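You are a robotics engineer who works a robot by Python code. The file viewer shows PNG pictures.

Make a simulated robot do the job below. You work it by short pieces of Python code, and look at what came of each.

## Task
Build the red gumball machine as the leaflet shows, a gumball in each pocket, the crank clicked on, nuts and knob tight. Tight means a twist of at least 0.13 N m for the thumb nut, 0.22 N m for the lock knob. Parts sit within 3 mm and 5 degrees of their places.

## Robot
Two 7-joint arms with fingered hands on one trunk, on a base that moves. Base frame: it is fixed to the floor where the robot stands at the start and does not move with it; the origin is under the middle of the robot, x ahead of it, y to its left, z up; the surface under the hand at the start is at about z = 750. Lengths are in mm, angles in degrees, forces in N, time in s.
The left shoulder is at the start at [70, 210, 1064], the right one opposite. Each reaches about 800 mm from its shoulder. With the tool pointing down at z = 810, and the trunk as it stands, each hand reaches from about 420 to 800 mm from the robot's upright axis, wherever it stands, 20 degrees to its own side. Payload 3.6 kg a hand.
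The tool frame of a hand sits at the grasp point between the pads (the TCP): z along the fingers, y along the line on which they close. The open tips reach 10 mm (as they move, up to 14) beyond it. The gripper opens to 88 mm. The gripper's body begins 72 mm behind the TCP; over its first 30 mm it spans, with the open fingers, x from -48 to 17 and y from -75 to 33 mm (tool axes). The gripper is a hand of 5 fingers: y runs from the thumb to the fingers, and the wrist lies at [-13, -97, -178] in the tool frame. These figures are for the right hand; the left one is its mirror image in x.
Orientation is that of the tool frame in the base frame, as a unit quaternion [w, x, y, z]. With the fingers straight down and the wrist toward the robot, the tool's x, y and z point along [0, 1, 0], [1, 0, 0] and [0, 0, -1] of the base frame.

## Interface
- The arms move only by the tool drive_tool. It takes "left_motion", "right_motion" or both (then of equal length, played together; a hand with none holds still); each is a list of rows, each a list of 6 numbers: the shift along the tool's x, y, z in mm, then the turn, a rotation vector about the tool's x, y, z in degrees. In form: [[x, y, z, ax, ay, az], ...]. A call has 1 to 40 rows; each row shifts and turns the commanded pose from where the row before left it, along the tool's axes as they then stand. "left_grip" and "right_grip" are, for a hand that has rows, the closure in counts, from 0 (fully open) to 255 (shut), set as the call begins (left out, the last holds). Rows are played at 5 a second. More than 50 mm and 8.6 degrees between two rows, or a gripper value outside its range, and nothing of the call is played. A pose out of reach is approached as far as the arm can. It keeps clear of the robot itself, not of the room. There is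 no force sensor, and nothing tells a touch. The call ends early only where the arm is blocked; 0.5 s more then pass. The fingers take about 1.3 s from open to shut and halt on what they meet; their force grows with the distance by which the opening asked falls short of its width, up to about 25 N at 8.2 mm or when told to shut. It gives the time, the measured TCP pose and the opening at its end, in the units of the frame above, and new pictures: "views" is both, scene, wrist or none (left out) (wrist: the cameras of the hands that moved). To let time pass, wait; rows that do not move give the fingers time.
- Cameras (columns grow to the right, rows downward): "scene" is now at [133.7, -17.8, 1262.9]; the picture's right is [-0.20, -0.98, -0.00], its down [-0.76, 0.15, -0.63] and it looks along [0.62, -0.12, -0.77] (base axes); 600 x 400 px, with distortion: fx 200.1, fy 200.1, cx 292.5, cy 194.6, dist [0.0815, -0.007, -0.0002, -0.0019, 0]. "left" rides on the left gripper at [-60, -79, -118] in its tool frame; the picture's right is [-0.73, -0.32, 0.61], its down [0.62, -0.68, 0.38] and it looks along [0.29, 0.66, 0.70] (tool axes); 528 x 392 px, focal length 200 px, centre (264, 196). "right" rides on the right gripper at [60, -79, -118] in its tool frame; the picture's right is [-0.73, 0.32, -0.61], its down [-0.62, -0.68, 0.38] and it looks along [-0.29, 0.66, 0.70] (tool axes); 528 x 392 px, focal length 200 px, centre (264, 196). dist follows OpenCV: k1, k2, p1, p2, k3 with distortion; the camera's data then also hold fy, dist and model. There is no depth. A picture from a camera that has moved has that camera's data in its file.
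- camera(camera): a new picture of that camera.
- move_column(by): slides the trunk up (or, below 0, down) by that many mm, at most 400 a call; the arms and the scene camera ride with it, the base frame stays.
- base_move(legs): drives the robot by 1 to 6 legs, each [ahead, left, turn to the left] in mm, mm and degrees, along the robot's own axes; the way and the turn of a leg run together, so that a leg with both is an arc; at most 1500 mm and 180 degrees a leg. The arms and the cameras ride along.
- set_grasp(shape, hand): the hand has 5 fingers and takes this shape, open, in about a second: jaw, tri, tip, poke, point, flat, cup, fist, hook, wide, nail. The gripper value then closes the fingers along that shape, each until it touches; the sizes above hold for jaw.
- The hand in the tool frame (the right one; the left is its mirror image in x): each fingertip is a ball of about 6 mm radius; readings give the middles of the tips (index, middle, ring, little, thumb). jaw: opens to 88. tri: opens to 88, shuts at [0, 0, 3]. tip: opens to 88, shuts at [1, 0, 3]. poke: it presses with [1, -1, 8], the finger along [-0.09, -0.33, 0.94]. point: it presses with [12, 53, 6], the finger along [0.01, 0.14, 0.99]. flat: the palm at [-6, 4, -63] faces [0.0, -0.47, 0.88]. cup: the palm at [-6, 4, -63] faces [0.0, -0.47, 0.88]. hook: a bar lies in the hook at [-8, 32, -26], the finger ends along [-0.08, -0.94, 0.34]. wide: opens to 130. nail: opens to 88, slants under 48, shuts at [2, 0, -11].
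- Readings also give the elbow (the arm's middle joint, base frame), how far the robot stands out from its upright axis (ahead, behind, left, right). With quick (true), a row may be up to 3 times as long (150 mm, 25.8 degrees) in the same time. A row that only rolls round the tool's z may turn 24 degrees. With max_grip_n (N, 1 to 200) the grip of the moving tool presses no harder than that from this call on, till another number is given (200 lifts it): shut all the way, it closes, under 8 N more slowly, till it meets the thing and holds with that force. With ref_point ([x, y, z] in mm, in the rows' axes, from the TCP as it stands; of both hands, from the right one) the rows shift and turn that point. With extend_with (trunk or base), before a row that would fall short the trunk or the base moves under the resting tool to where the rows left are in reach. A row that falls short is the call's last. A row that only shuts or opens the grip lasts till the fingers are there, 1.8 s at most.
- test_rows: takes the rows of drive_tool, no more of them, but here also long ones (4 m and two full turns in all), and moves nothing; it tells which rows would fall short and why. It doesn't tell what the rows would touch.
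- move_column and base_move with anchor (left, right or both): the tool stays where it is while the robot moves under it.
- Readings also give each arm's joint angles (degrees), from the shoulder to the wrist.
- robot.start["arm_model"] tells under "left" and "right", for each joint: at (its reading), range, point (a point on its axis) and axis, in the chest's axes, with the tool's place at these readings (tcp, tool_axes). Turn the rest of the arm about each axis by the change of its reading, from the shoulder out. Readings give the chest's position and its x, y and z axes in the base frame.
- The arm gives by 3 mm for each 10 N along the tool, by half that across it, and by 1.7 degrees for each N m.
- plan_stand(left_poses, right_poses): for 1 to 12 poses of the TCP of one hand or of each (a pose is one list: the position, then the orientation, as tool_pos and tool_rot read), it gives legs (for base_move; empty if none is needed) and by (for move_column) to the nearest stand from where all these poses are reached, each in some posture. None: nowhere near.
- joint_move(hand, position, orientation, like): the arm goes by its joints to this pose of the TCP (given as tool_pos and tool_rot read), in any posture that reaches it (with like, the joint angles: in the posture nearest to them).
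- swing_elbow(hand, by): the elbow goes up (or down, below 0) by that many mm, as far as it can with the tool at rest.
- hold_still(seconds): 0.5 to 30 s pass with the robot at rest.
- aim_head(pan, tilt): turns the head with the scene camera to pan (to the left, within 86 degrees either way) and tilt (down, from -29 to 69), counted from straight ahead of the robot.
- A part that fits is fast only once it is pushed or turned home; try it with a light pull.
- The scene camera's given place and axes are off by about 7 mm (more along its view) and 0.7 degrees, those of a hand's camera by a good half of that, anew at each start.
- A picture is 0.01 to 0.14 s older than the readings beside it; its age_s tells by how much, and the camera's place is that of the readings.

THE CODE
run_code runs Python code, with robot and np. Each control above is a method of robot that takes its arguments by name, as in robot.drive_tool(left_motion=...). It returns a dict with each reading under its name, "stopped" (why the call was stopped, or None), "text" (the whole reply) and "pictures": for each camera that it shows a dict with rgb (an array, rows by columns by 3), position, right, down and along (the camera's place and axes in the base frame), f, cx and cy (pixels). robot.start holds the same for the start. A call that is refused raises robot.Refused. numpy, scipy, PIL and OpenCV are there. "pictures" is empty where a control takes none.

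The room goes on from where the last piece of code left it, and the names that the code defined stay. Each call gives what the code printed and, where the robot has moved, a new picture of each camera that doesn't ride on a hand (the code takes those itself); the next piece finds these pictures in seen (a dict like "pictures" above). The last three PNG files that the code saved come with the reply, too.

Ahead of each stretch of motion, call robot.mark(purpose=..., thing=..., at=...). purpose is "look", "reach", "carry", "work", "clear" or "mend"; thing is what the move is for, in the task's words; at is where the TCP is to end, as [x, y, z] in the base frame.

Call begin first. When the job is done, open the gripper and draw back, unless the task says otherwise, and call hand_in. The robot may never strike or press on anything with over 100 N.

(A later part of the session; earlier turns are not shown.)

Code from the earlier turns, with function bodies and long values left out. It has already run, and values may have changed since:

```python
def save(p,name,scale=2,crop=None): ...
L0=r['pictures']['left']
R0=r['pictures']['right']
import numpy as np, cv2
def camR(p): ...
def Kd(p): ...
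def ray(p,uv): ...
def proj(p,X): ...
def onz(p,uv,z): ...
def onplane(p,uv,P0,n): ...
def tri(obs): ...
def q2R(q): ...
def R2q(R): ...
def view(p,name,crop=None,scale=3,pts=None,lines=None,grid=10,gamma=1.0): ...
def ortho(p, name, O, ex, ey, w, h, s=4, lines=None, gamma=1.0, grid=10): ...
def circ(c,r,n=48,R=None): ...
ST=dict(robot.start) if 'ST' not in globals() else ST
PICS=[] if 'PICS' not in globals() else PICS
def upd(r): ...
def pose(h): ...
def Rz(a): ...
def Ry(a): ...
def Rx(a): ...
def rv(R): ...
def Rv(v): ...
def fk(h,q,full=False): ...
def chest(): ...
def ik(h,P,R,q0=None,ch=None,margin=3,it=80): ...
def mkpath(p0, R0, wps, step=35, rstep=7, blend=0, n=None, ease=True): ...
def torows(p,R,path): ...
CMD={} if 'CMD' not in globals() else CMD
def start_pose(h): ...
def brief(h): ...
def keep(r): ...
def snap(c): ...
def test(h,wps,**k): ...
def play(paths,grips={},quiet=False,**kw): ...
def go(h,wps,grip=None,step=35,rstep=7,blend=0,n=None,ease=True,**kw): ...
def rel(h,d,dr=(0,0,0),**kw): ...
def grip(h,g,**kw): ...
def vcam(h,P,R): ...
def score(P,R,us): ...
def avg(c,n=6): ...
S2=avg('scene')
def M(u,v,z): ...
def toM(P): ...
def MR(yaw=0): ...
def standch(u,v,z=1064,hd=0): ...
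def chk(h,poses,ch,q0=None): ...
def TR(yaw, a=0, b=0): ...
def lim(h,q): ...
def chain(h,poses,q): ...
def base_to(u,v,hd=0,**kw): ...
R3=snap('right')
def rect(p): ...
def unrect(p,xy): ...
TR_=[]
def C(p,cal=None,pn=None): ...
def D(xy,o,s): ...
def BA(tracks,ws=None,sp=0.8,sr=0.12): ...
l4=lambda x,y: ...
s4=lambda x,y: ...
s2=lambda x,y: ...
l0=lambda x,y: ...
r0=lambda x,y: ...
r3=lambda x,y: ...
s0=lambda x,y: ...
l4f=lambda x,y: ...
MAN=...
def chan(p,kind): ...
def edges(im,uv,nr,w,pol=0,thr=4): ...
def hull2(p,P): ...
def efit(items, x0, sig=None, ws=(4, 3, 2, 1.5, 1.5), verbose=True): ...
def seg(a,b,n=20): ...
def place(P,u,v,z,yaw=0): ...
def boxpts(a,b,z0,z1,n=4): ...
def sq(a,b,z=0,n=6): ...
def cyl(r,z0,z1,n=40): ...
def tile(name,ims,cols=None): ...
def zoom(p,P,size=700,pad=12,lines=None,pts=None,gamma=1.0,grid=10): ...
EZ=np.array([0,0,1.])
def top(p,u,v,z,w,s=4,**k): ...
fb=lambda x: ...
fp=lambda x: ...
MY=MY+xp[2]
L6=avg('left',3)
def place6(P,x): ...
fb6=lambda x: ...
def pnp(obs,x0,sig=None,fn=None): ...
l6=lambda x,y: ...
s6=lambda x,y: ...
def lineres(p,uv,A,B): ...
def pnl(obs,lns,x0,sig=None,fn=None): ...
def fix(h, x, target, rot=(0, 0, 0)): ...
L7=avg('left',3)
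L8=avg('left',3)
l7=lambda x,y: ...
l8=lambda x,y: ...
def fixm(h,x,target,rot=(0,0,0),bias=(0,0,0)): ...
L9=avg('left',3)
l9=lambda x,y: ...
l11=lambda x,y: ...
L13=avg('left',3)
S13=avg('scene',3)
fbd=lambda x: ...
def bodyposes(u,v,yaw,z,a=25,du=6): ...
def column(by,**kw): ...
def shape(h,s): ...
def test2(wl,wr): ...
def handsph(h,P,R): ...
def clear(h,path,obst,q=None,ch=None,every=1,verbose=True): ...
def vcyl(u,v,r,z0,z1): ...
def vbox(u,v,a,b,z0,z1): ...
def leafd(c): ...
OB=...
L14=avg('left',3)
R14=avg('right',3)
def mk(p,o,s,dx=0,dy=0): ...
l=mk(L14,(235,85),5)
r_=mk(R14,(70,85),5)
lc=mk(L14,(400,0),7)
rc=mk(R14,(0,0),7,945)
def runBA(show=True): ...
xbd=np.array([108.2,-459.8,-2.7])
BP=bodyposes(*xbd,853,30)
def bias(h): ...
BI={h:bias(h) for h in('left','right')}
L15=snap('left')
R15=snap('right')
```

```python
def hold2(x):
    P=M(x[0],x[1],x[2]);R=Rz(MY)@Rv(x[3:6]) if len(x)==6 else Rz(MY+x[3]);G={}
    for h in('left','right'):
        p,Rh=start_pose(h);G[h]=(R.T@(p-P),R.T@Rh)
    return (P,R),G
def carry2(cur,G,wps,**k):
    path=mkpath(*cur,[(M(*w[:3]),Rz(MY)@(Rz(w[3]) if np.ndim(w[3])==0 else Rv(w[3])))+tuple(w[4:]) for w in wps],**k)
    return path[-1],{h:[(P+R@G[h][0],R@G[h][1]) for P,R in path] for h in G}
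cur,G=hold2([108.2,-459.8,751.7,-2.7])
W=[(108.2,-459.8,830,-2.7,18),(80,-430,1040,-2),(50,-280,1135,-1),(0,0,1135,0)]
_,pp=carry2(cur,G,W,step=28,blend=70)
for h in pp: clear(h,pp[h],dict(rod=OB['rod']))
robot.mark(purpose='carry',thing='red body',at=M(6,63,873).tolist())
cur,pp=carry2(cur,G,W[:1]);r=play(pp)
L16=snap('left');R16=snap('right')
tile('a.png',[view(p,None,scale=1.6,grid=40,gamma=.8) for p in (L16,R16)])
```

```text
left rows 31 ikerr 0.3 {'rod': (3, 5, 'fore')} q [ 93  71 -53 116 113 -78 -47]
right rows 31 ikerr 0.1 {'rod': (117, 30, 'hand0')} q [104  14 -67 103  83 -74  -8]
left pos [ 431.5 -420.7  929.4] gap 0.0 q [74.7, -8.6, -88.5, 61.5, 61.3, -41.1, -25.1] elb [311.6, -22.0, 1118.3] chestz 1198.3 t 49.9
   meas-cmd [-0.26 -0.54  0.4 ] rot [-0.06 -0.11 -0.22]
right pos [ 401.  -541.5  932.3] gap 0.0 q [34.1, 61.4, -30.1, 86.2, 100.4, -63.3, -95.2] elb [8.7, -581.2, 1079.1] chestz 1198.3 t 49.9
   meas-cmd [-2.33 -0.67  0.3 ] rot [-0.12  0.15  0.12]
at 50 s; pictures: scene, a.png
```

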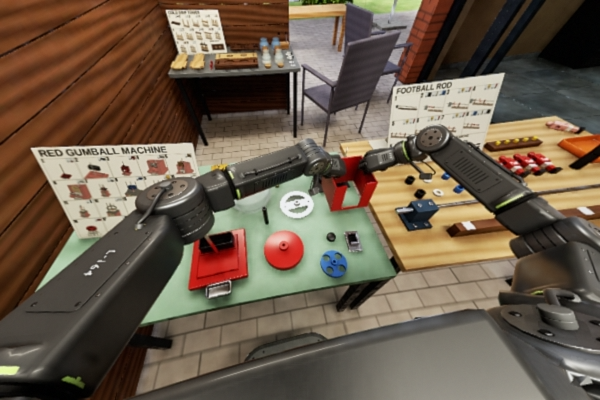

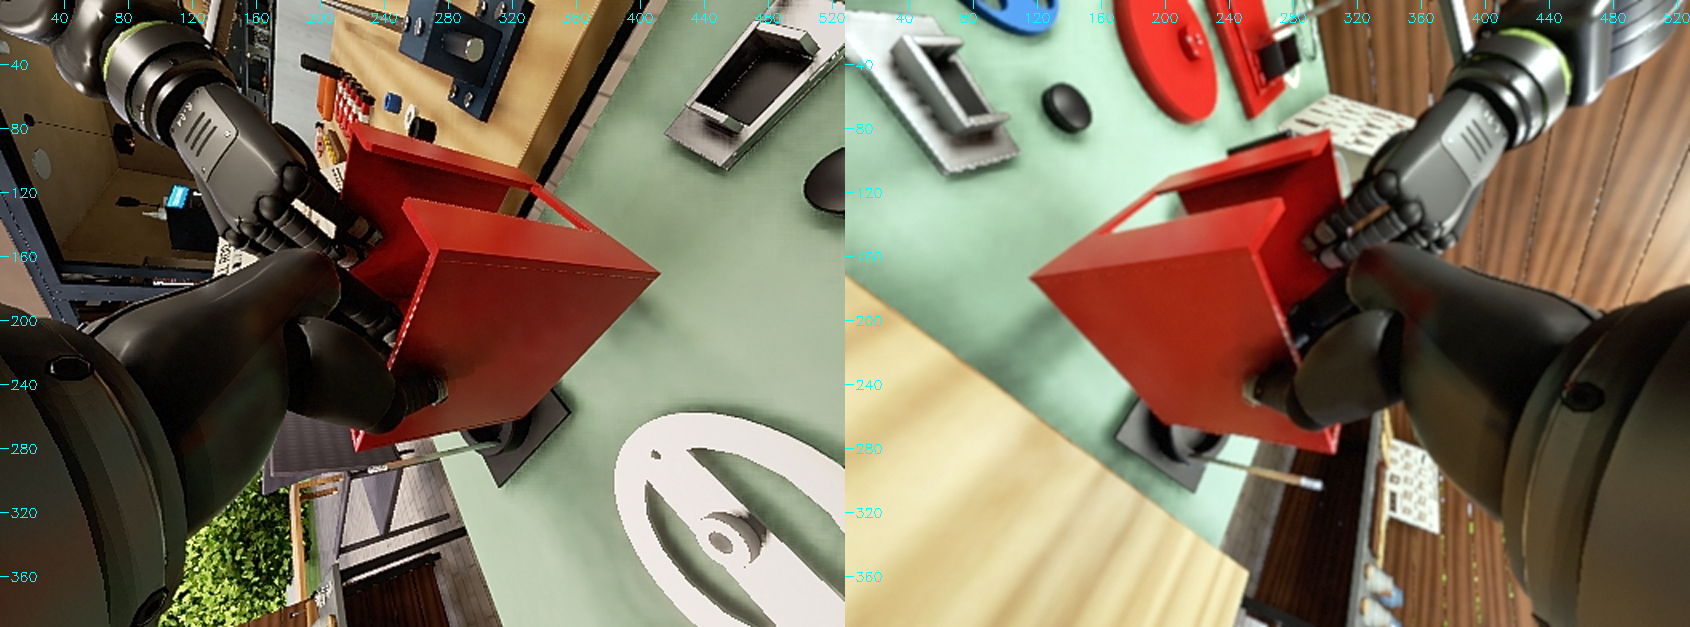

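```python
old={h:(CMD[h][0].copy(),CMD[h][1].copy()) for h in CMD};z0=ST['chest position'][2]
column(100)
dz=100
for h in old: CMD[h]=(old[h][0]+[0,0,dz],old[h][1])
cur=(cur[0]+[0,0,dz],cur[1])
for h in old: print(brief(h))
W=[(70,-420,1060,-2),(40,-260,1135,-1),(0,0,1135,0)]
c2,pp=carry2(cur,G,W,step=28,blend=70)
for h in pp: clear(h,pp[h],dict(rod=OB['rod']))
c3,pd=carry2(c2,G,[(0,0,775,0)],step=28)
print(test2(pp['left']+pd['left'],pp['right']+pd['right']))
for h in pp: clear(h,pp[h]+pd[h],dict(rod=OB['rod'],leaf=leafd,globe=OB['globe'],sleeve=OB['sleeve']))
```

```text
chest [-66.3, -86.5, 1298.5] None
left pos [ 431.5 -422.  1029.1] gap 0.0 q [75.2, -8.6, -89.5, 61.4, 61.9, -40.4, -24.7] elb [309.3, -20.7, 1221.6] chestz 1298.5 t 51.8
   meas-cmd [-0.26 -1.84  0.1 ] rot [-0.06 -0.11 -0.22]
right pos [ 400.4 -542.4 1031.5] gap 0.0 q [34.6, 62.0, -31.4, 86.3, 101.1, -62.6, -95.4] elb [10.4, -581.3, 1184.1] chestz 1298.5 t 51.8
   meas-cmd [-2.93 -1.57 -0.5 ] rot [-0.12  0.15  0.12]
left rows 23 ikerr 0.2 {'rod': (66, 0, 'fore')} q [ 85  81 -64 126 109 -61 -53]
right rows 23 ikerr 0.1 {'rod': (117, 22, 'hand0')} q [ 83  13 -65 113  64 -78  -6]
every row is in reach
left fingertips at the last pose, as now bent (base frame): [[404.0, 49.0, 869.0], [418.0, 45.0, 877.0], [426.0, 43.0, 886.0], [433.0, 46.0, 902.0], [410.0, 58.0, 872.0]]
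right fingertips at the last pose, as now bent (base frame): [[381.0, -68.0, 873.0], [392.0, -69.0, 879.0], [403.0, -72.0, 888.0], [408.0, -75.0, 904.0], [382.0, -78.0, 876.0]]
left rows 38 ikerr 0.2 {'rod': (17, 37, 'hand0'), 'leaf': (139, 37, 'hand1'), 'globe': (159, 37, 'hand2'), 'sleeve': (182, 37, 'hand1')} q [ 49  68 -91 106  89 -13 -77]
right rows 38 ikerr 0.2 {'rod': (12, 37, 'hand0'), 'leaf': (150, 37, 'hand1'), 'globe': (133, 37, 'hand2'), 'sleeve': (82, 37, 'hand3')} q [ 47  16 -89  94  24 -41  -9]
at 52 s; pictures: scene
```

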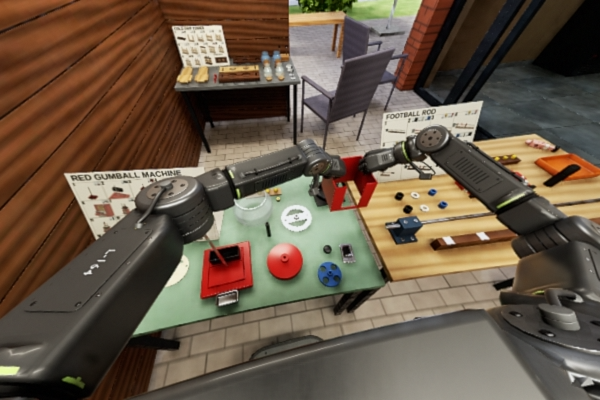

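```python
W=[(70,-420,1060,-2),(40,-260,1138,-1),(0,-30,1142,0),(-1,0,1105,0,22),(-1.5,0,835,0,28)]
c2,pp=carry2(cur,G,W,step=30,blend=40)
low=[toM(((a[0]+b[0])/2))[[1,2]]-[0,101] for a,b in zip(pp['left'],pp['right'])]
print([tuple(np.round(x).astype(int).tolist()) for x in low if -110<x[0]<-5])
r=play(pp);cur=c2
L17=avg('left',3);R17=avg('right',3);S17=avg('scene',3)
tile('a.png',[view(L17,None,(200,60,528,330),2.8,gamma=.7,grid=20),view(R17,None,(0,60,328,330),2.8,gamma=.7,grid=20)])
```

```text
[(-97, 1140), (-68, 1141), (-39, 1138), (-19, 1129), (-7, 1114)]
left pos [406.3  53.2 934.8] gap 0.0 q [52.1, 73.5, -87.0, 115.2, 82.9, -20.1, -66.9] elb [191.1, 372.8, 1229.5] chestz 1299.5 t 58.9
   meas-cmd [0.29 0.28 0.8 ] rot [-0.09  0.32 -0.43]
right pos [380.7 -69.1 937.8] gap 0.0 q [58.9, 18.8, -93.7, 104.3, 27.7, -46.7, 0.1] elb [188.1, -422.8, 1142.2] chestz 1299.5 t 58.9
   meas-cmd [-2.6  -0.14  0.8 ] rot [-0.06  0.09 -0.18]
at 59 s; pictures: scene, a.png
```

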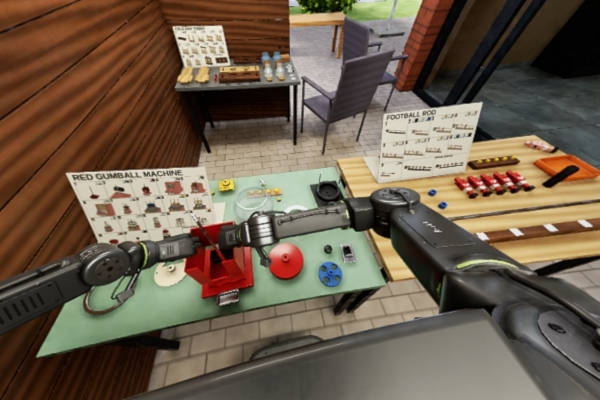

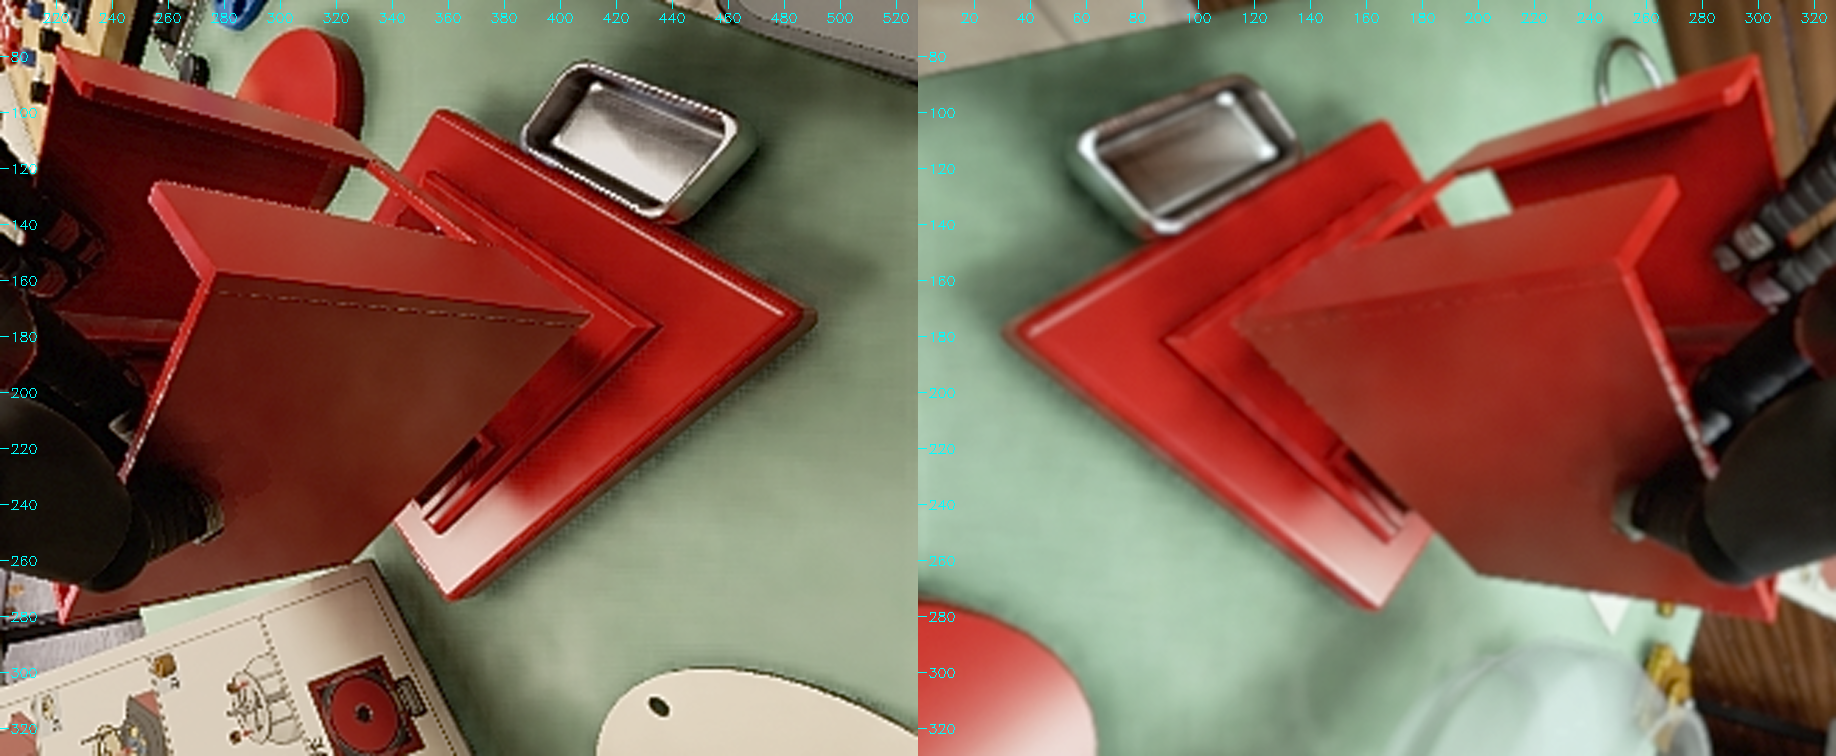

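```python
l=lambda x,y:D((x,y),(200,60),2.8);r_=lambda x,y:D((x-918,y),(0,60),2.8)
B=65.2;H=123.2
ob=[(L17,l(216,270),(-B,B,H)),(L17,l(58,47),(-B,-B,H)),(L17,l(592,316),(-B,B,0)),(L17,l(358,559),(B,B,0)),(L17,l(65,624),(B,B,H)),
(R17,r_(1617,264),(-B,-B,H)),(R17,r_(1757,56),(-B,B,H)),(R17,r_(1232,323),(-B,-B,0)),(R17,r_(1477,572),(B,-B,0)),(R17,r_(1773,622),(B,-B,H))]
xB=pnl(ob,[],[0,0,835,0,0,0]);pnl(ob[:5],[],xB);pnl(ob[5:],[],xB)
op=[(L17,l(662,326),(-60.7,60.7,0)),(L17,l(438,535),(60.7,60.7,0)),(L17,l(431,171),(-60.7,-60.7,0)),(R17,r_(1163,340),(-60.7,-60.7,0)),(R17,r_(1392,545),(60.7,-60.7,0)),(R17,r_(1397,180),(-60.7,60.7,0))]
xP=pnl(op,[],[0,0,773,0,0,0],sig=[99,99,99,.01,.01,99]);pnl(op[:3],[],xP,sig=[99,99,99,.01,.01,99]);pnl(op[3:],[],xP,sig=[99,99,99,.01,.01,99])
```

```text
pnl [ -0.66   0.03 832.76  -1.61   0.23  -0.03] sd [0.19 0.23 0.15 0.1  0.09 0.09] 
 res [-1.84  1.15 -0.39  2.62 -1.77 -1.45 -1.58  2.01  0.42  0.87 -1.05 -1.5  -1.61 -1.89 -1.6  -0.1  -0.15  0.79 -0.92 -1.73]
pnl [ -2.3    0.37 832.75  -1.6    0.13  -0.7 ] sd [0.33 0.34 0.31 0.15 0.14 0.15] 
 res [-0.08  0.55  0.51 -0.08  0.29 -1.51 -1.47  1.29  0.43 -0.18]
pnl [  0.36   0.53 833.48  -1.16   0.32  -0.35] sd [0.33 0.33 0.32 0.16 0.14 0.15] 
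 res [ 0.08  0.06  0.18 -0.45  0.2  -0.13  0.27  1.   -0.75 -0.3 ]
pnl [ -0.53   0.95 778.33  -0.    -0.     0.13] sd [0.26 0.23 0.46 0.   0.   0.17] 
 res [-1.94  0.77  0.57  1.03 -0.61  0.66 -0.22 -0.89 -1.01 -0.97 -1.1  -1.32]
pnl [ -2.12   1.18 779.    -0.    -0.    -0.28] sd [0.45 0.59 1.14 0.   0.   0.25] 
 res [-0.64  0.17  0.65  0.44  0.25 -0.69]
pnl [  0.36  -0.08 779.95  -0.    -0.    -0.07] sd [0.45 0.56 1.15 0.   0.   0.24] 
 res [ 0.45  0.13 -0.46  0.3  -0.16 -0.5 ]
at 59 s; pictures: none, as the robot has not moved
```

```python
cur,G=hold2([-0.8,0.3,833,-1.4,0.2,-0.3])
cur,pp=carry2(cur,G,[(-0.7,0.5,792,0,16),(-0.7,0.5,775,0,5)]);r=play(pp)
L18=avg('left',2);R18=avg('right',2)
tile('a.png',[view(L18,None,(200,60,528,330),2.8,gamma=.7,grid=20),view(R18,None,(0,60,328,330),2.8,gamma=.7,grid=20)])
```

```text
left pos [405.   50.1 877.5] gap 0.0 q [47.1, 67.6, -89.0, 107.7, 76.8, -14.9, -65.6] elb [198.9, 355.2, 1204.0] chestz 1299.5 t 60.9
   meas-cmd [-0.02 -0.71 -0.06] rot [-0.18  0.54 -0.15]
right pos [380.8 -70.9 878.1] gap 0.0 q [52.1, 18.0, -95.0, 95.7, 21.3, -38.1, -0.8] elb [171.9, -415.9, 1113.4] chestz 1299.5 t 60.9
   meas-cmd [-2.13  0.32  0.57] rot [-0.18 -0.04  0.1 ]
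at 61 s; pictures: scene, a.png
```

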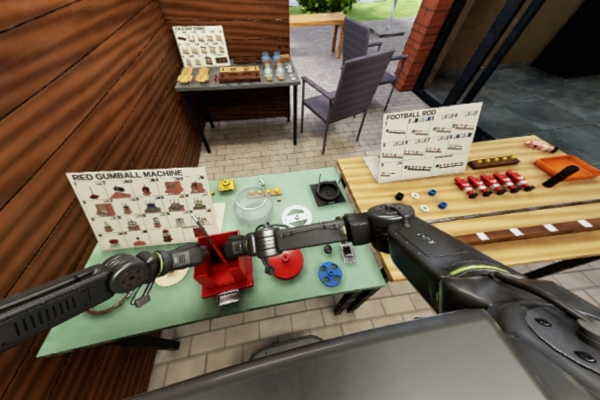

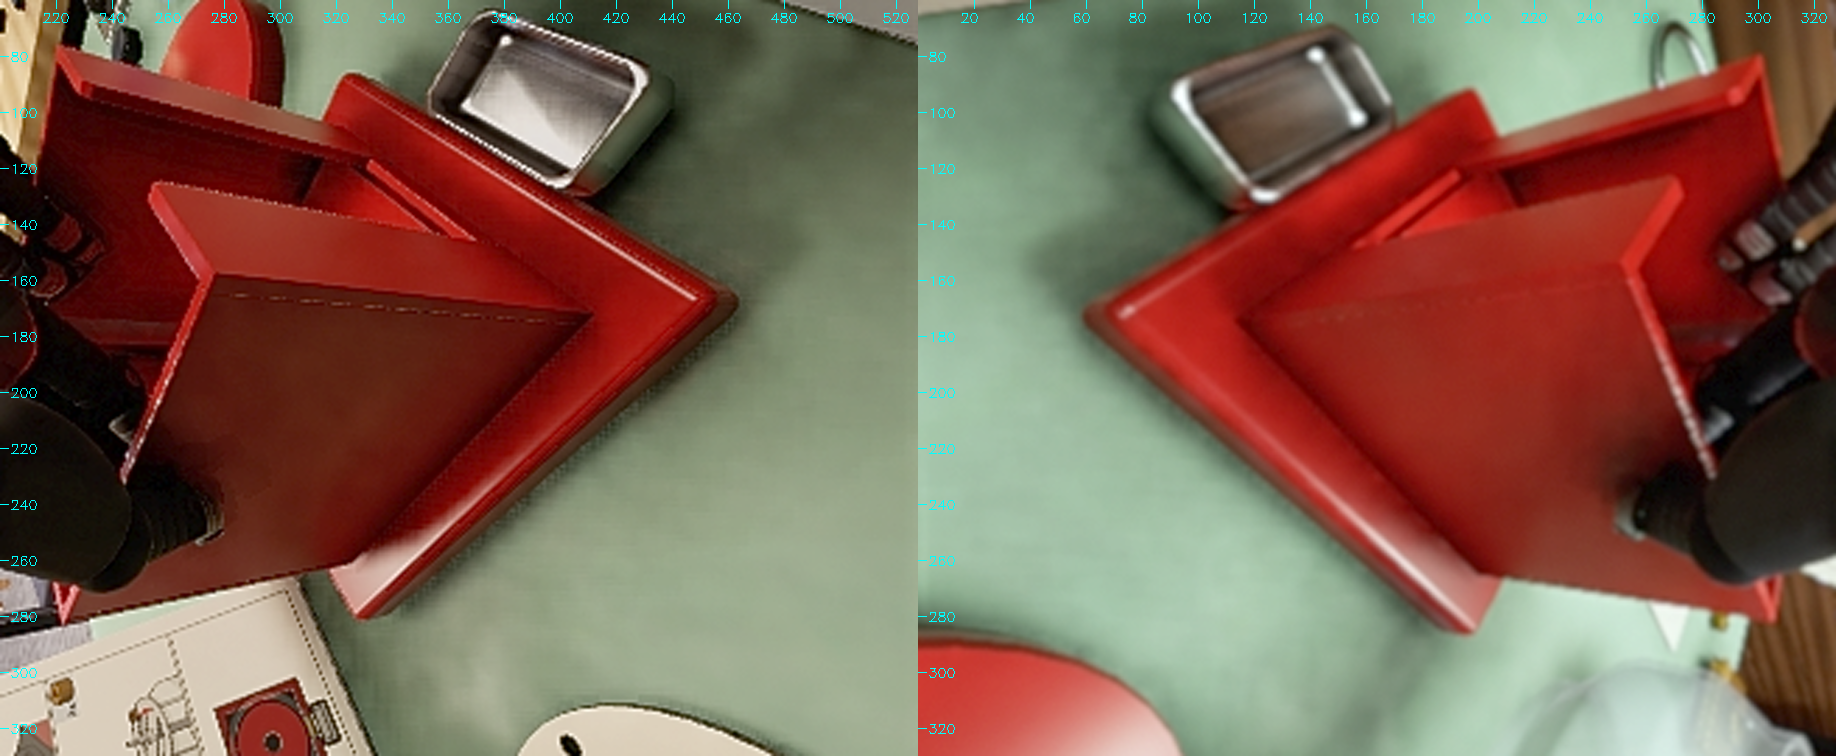

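```python
cur,pp=carry2(cur,G,[(-0.7,0.5,771,0,3)]);r=play(pp)
```

```text
left pos [405.4  51.2 876.8] gap 0.0 q [46.9, 67.4, -89.0, 107.3, 76.7, -14.7, -65.7] elb [202.3, 353.1, 1202.1] chestz 1299.3 t 61.8
   meas-cmd [0.38 0.39 3.24] rot [-0.22  0.07 -0.16]
right pos [381.  -70.  877.5] gap 0.0 q [51.9, 17.9, -94.9, 95.3, 21.2, -37.6, -0.9] elb [169.5, -414.6, 1113.5] chestz 1299.3 t 61.8
   meas-cmd [-1.93  1.22  3.97] rot [-0.11  0.06 -0.13]
at 62 s; pictures: scene
```

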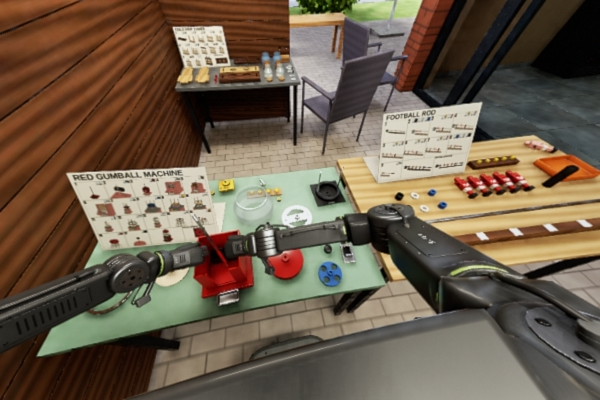

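```python
yc=-9.4;Wc=Rz(MY+yc)@[1,0,0];Tc=Rz(MY+yc)@[0,-1,0];Cc=M(-41.9,-449,762)
ims=[]
for p in (L14,L15,L16):
    ims.append(ortho(C(p),None,Cc-19.7*Tc+[0,0,3],-Wc*-1*-1,EZ,90,44,10,gamma=.6,grid=5))
for p in (R14,R15): ims.append(ortho(C(p),None,Cc+26.3*Tc+[0,0,3],Wc,EZ,90,44,10,gamma=.6,grid=5))
ims.append(ortho(C(L15),None,Cc+35.3*Wc+[0,0,3],-Tc,EZ,90,44,10,gamma=.6,grid=5))
tile('a.png',ims,2)
```

```text
at 62 s; pictures: a.png
```

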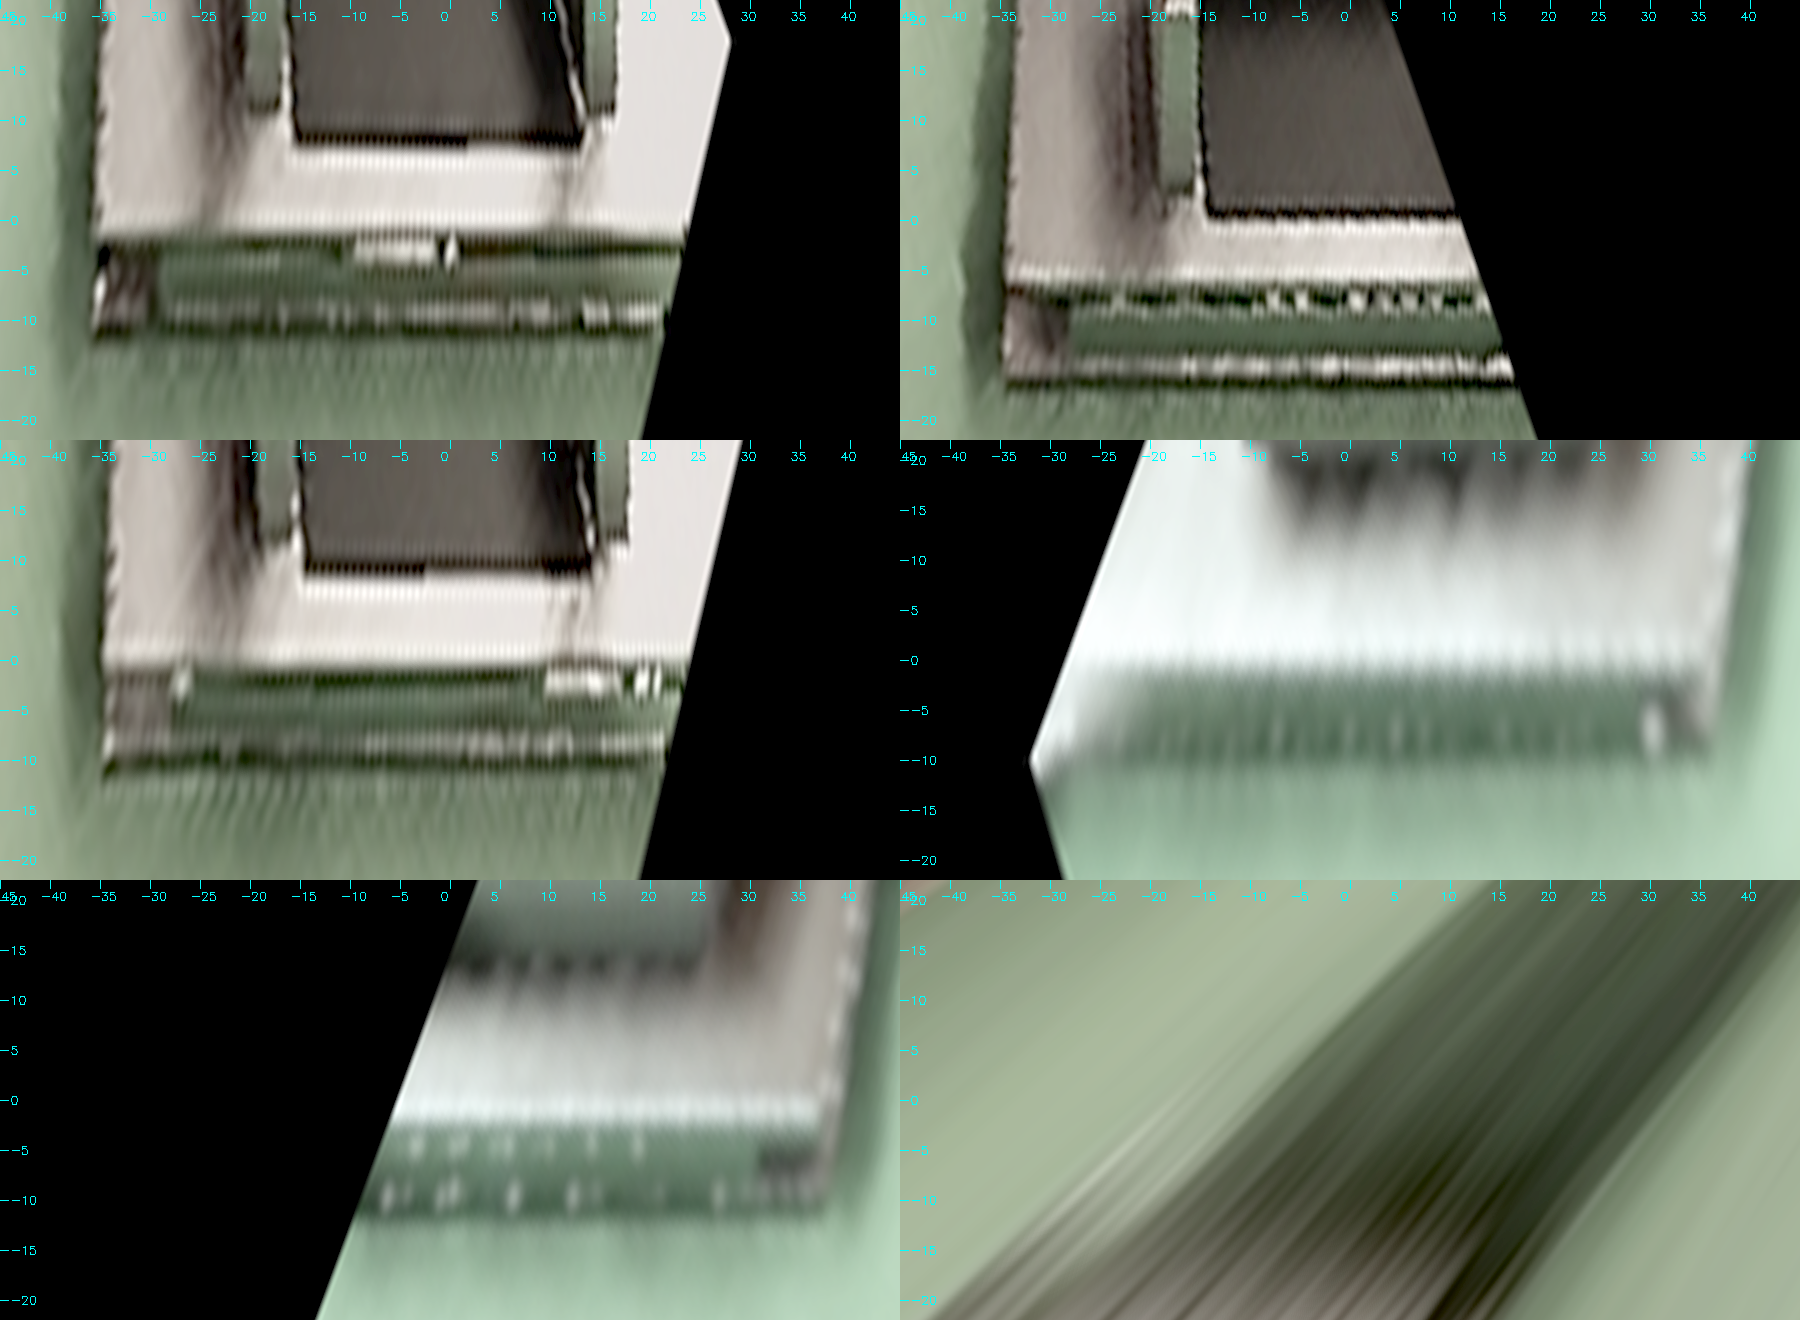

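```python
ims=[zoom(p,[M(360,50,752),M(440,-40,780)],450,pad=10,gamma=.9) for p in (L0,R0,S2,S13)]+[zoom(p,[M(360,-150,752),M(400,-190,790)],450,pad=8,gamma=.9) for p in (L0,R0,R3,S13)]
tile('a.png',ims,4)
```

```text
zoom 1 left origin (296, 134) scale 6.25
zoom 2 right origin (138, 58) scale 6.618
zoom 7 scene origin (254, 126) scale 10.714
zoom 26 scene origin (188, 125) scale 10.714
zoom 1 left origin (397, 95) scale 8.036
zoom 2 right origin (192, 122) scale 11.25
zoom 9 right origin (137, 45) scale 11.25
zoom 26 scene origin (239, 128) scale 15.0
at 62 s; pictures: a.png
```

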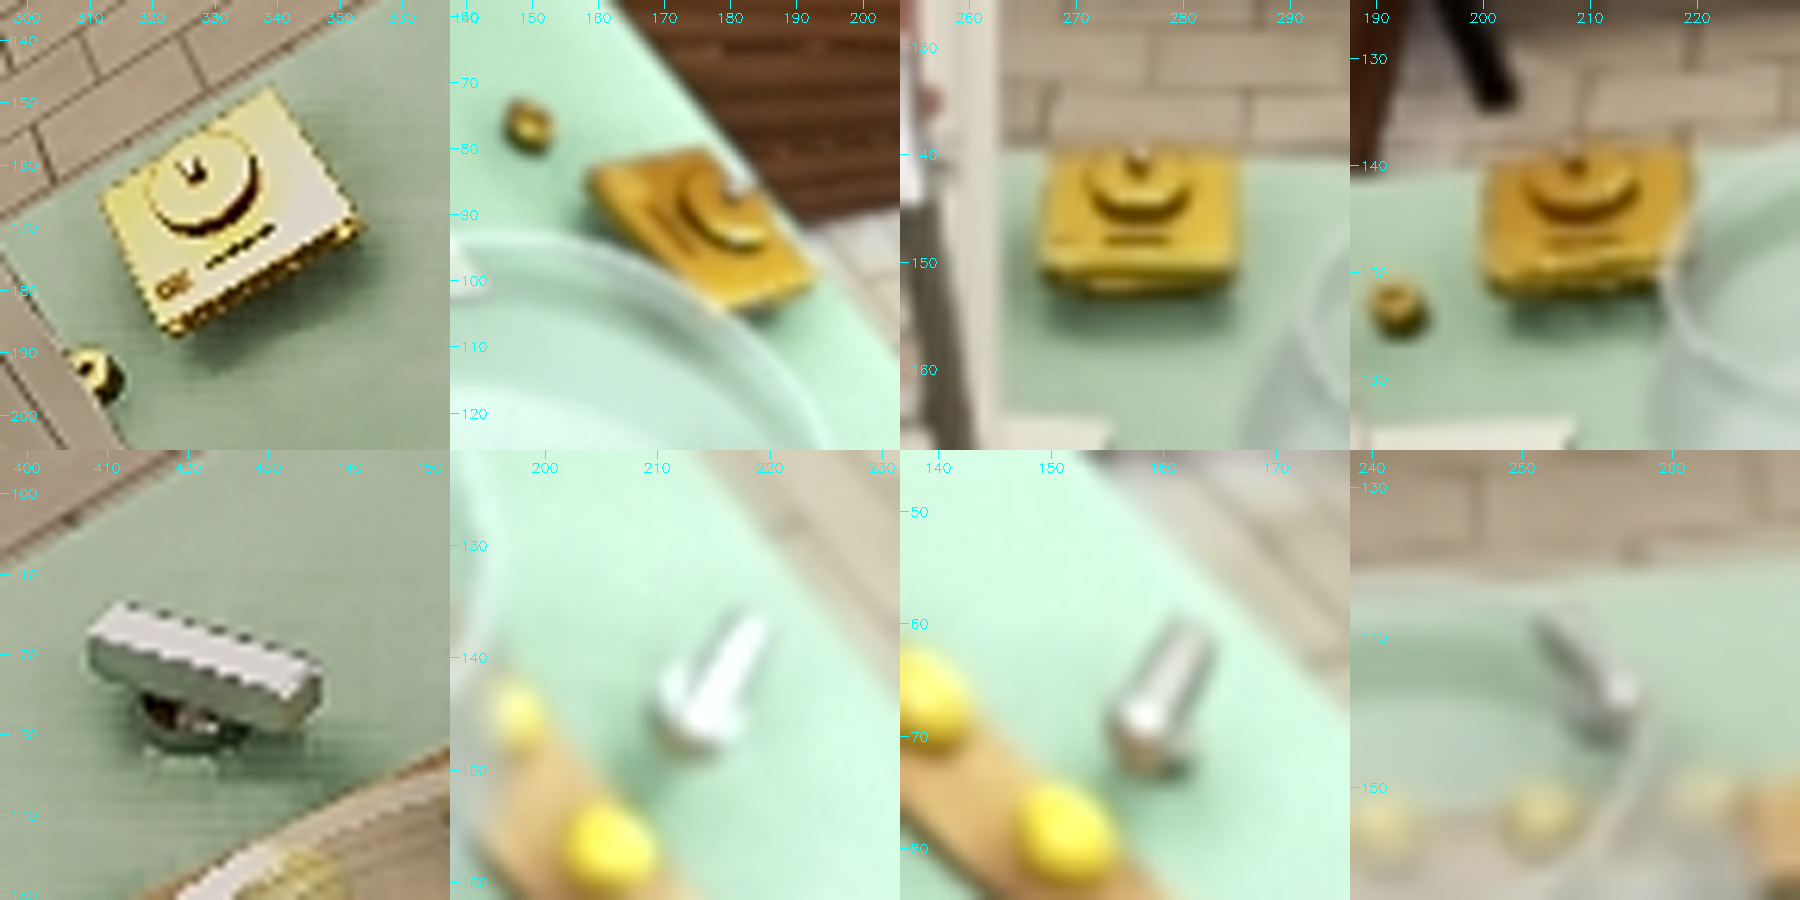

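```python
RM=lambda:Rz(MY)
def mul(A,B): return (A[0]+A[1]@B[0],A[1]@B[1])
def inv(A): return (-A[1].T@A[0],A[1].T)
def tf(A,P): return np.array(P,float)@A[1].T+A[0]
RUP=Rz(MY)@np.array([[0,-1,0],[0,0,1],[-1,0,0.]]).T   # upright part: X right, Y up, Z toward the robot
Rch=np.array([-Wc,Tc,EZ]).T; Tch=(Cc-19.7*Tc-[0,0,5],Rch)
RGc=TR(yc,20);PGc=tf(Tch,[0,19,18.5]);Gch=mul(inv(Tch),(PGc,RGc))
fin=lambda z,u=-63.9:mul((M(u,0.5,z),RUP),Gch)
print(toM(PGc),toM(fin(784)[0]),Rz(-MY)@fin(784)[1])
robot.mark(purpose='clear',thing='red body',at=M(48,125,925).tolist())
pl_,Rl=start_pose('left');pr_,Rr=start_pose('right')
r=play({'left':[(pl_+[0,0,3],Rl)],'right':[(pr_+[0,0,3],Rr)]},{'left':170,'right':170},quiet=True)
r=play({h:[start_pose(h)] for h in('left','right')},quiet=True)
print(ST['left_finger_gap'],ST['right_finger_gap'])
pl_,Rl=start_pose('left');pr_,Rr=start_pose('right')
PRE=(PGc-RGc[:,2]*65,RGc)
pr2=mkpath(pr_,Rr,[(pr_+[0,0,62],Rr,22),(M(-20,-230,950),TR(50,-12)),PRE],40,7,35)
pl2=mkpath(pl_,Rl,[(pl_+[0,0,62],Rl,22),(M(48,130,935),TR(-90,30))],25,7,25)
clear('right',pr2,OB);clear('left',pl2,OB)
print(test('right',pr2+[(PGc,RGc),(PGc+[0,0,80],RGc),fin(915),fin(784)]))
```

```text
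[ -41.79 -448.31  775.5 ] [-82.4   0.5 803. ] [[-0.34 -0.    0.94]
 [-0.    1.   -0.  ]
 [-0.94 -0.   -0.34]]
28.5 31.6
right rows 21 ikerr 0.2 {'rod': (14, 1, 'hand0'), 'leaf': (155, 0, 'hand1'), 'globe': (135, 0, 'hand2'), 'hop': (198, 14, 'hand2'), 'sleeve': (83, 0, 'hand3')} q [  9  72 -57 106   6 -22  93]
left rows 8 ikerr 0.3 {'rod': (14, 0, 'hand0'), 'leaf': (141, 7, 'hand1'), 'globe': (160, 0, 'hand2'), 'hop': (468, 0, 'hand2'), 'sleeve': (181, 0, 'hand1')} q [  51   73  -81  101  114  -27 -100]
every row is in reach
right fingertips at the last pose, as now bent (base frame): [[312.0, 25.0, 797.0], [317.0, 25.0, 811.0], [319.0, 25.0, 824.0], [314.0, 28.0, 839.0], [305.0, -16.0, 802.0]]
at 64 s; pictures: scene
```

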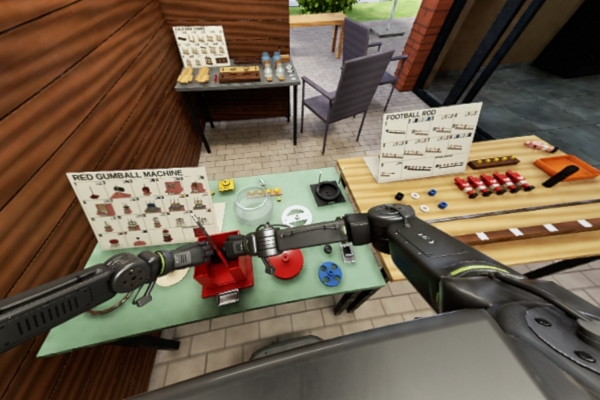

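```python
robot.mark(purpose='reach',thing='chute cover',at=PGc.tolist())
r=play({'left':pl2,'right':pr2})
shape('right','tri')
L19=avg('left',3);R19=avg('right',4);S19=avg('scene',3)
CH=np.array([[-35.3,0,5],[35.3,0,5],[35.3,46,5],[-35.3,46,5],[-35.3,0,5]]);HD=np.array([[-19.2,6.8,26],[-19.2,32.6,26],[19.2,32.6,26],[19.2,6.8,26]])
tile('a.png',[view(L19,None,(170,40,528,392),2.4,gamma=.7,grid=20),view(R19,None,(100,100,390,392),2.9,gamma=.8,grid=20)])
tile('b.png',[zoom(R19,tf(Tch,np.r_[CH,HD]),800,lines=[tf(Tch,CH),tf(Tch,HD)])])
```

```text
left pos [461.4 107.2 933.4] gap 28.5 q [50.2, 73.0, -80.2, 100.3, 114.8, -27.4, -100.6] elb [189.8, 372.5, 1229.5] chestz 1299.8 t 69.0
   meas-cmd [ 0.99 -2.2  -1.6 ] rot [-0.03  0.09 -0.29]
right pos [ 254.7 -463.1  836.9] gap 31.6 q [9.3, 72.1, -58.0, 106.9, 3.9, -21.8, 96.0] elb [-69.0, -587.2, 1186.0] chestz 1299.8 t 69.0
   meas-cmd [-2.99  0.14  0.32] rot [ 0.03  0.06 -0.04]
right tri [[7.4, 48.2, 2.9], [-6.6, 48.7, 3.7], [-21.2, -5.9, -41.9], [-30.6, -6.9, -48.6], [-0.2, -49.9, 2.5]] 82.0
zoom 40 right origin (170, 207) scale 7.843
at 78 s; pictures: scene, a.png, b.png
```

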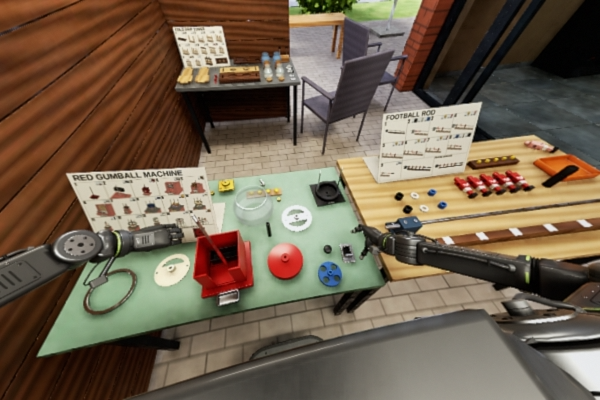

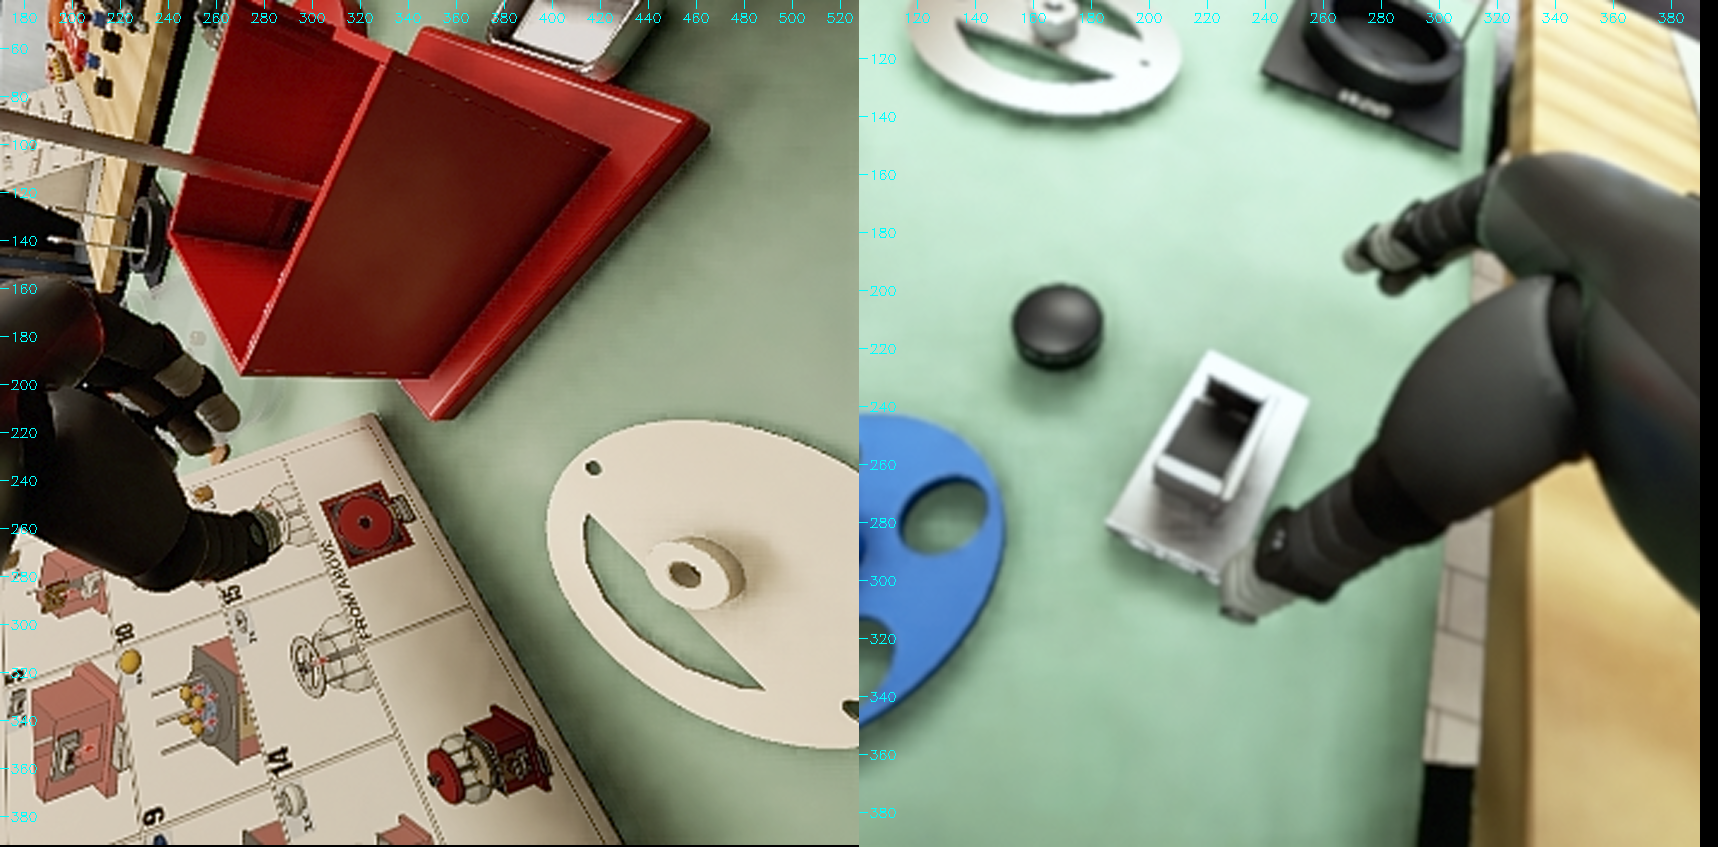

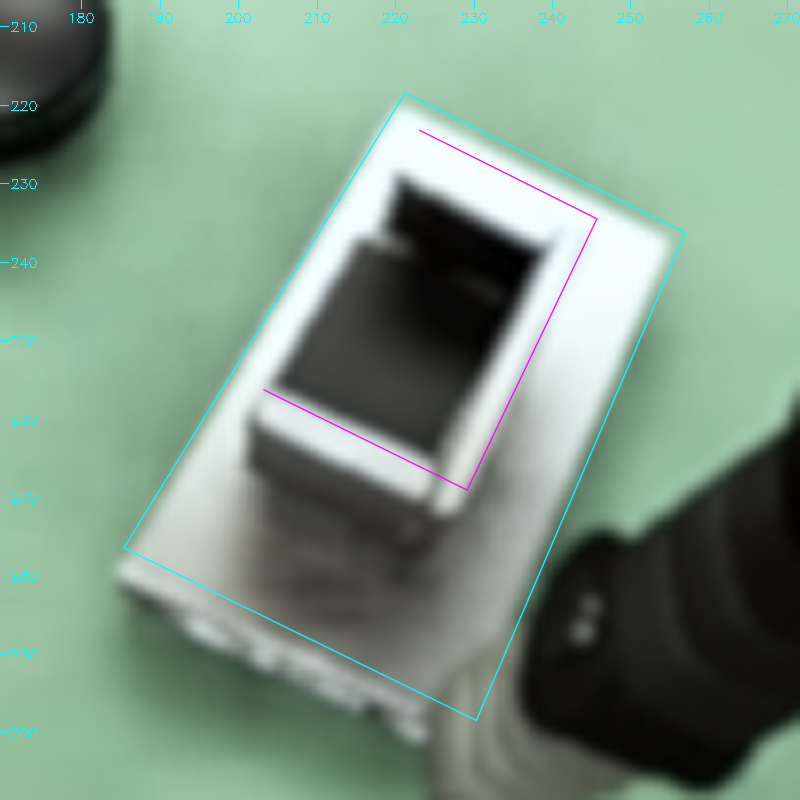

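```python
def fitT(T0,obs=(),lns=(),sig=(9,9,9,5,5,5)):
    fn=lambda P,x:tf((T0[0]+Rz(MY)@x[:3],Rz(MY)@Rv(x[3:6])@Rz(-MY)@T0[1]),P)
    x=pnl(list(obs),list(lns),np.zeros(6),sig,fn);return (T0[0]+Rz(MY)@x[:3],Rz(MY)@Rv(x[3:6])@Rz(-MY)@T0[1])
def tocmd(h,w,b=None):
    p,R=pose(h);pc,Rc=start_pose(h)
    return (np.array(w[0],float)-(p-pc if b is None else np.array(b)),(w[1] if w[1] is None else Rc@R.T@w[1]))+tuple(w[2:])
def gom(h,wps,b=None,**k): return go(h,[tocmd(h,w,b) for w in wps],**k)
z=lambda x,y:D((x,y),(170,207),7.843)
Tch=fitT(Tch,[(R19,z(400,100),(-35.3,0,5)),(R19,z(672,240),(-35.3,46,5)),(R19,z(114,570),(35.3,0,5)),(R19,z(450,517),(19.2,32.6,26)),(R19,z(246,420),(19.2,6.8,26))],sig=(9,9,.5,.1,.1,5))
PGc,RGc=mul(Tch,Gch);PGc=tf(Tch,[0,20.5,18])
r=gom('right',[(PGc,RGc)],grip=70,step=16)
r=grip('right',255,max_grip_n=200)
print(ST['right_fingertips'])
R20=avg('right',3)
tile('a.png',[zoom(R20,tf(Tch,np.r_[CH,HD]),800,lines=[tf(Tch,CH),tf(Tch,HD)])])
```

```text
pnl [-2.95  0.67  0.   -0.   -0.01  0.42] sd [0.25 0.22 0.25 0.05 0.05 0.37] 
 res [-0.99  0.87  0.5   0.8  -0.69  0.31  0.69 -0.63  0.38 -0.98]
right pos [ 261.2 -444.2  775.4] gap 61.8 q [7.1, 60.3, -56.9, 95.5, -1.9, -19.7, 94.6] elb [-60.5, -559.9, 1128.5] chestz 1299.8 t 81.1
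   meas-cmd [-3.84 -1.25  0.72] rot [ 0.07  0.14 -0.5 ]
right pos [ 261.1 -444.1  774.9] gap 34.3 q [7.0, 60.2, -56.9, 95.4, -2.0, -19.7, 94.5] elb [-61.4, -558.7, 1134.3] chestz 1299.8 t 82.8
   meas-cmd [-3.94 -1.15  0.22] rot [ 0.07  0.14 -0.5 ]
[[7.2, 23.7, 3.2], [-6.9, 23.4, 2.7], [-21.3, -5.9, -49.0], [-29.6, -7.4, -54.1], [0.7, -24.3, 1.8]]
zoom 42 right origin (191, 186) scale 6.452
at 83 s; pictures: scene, a.png
```

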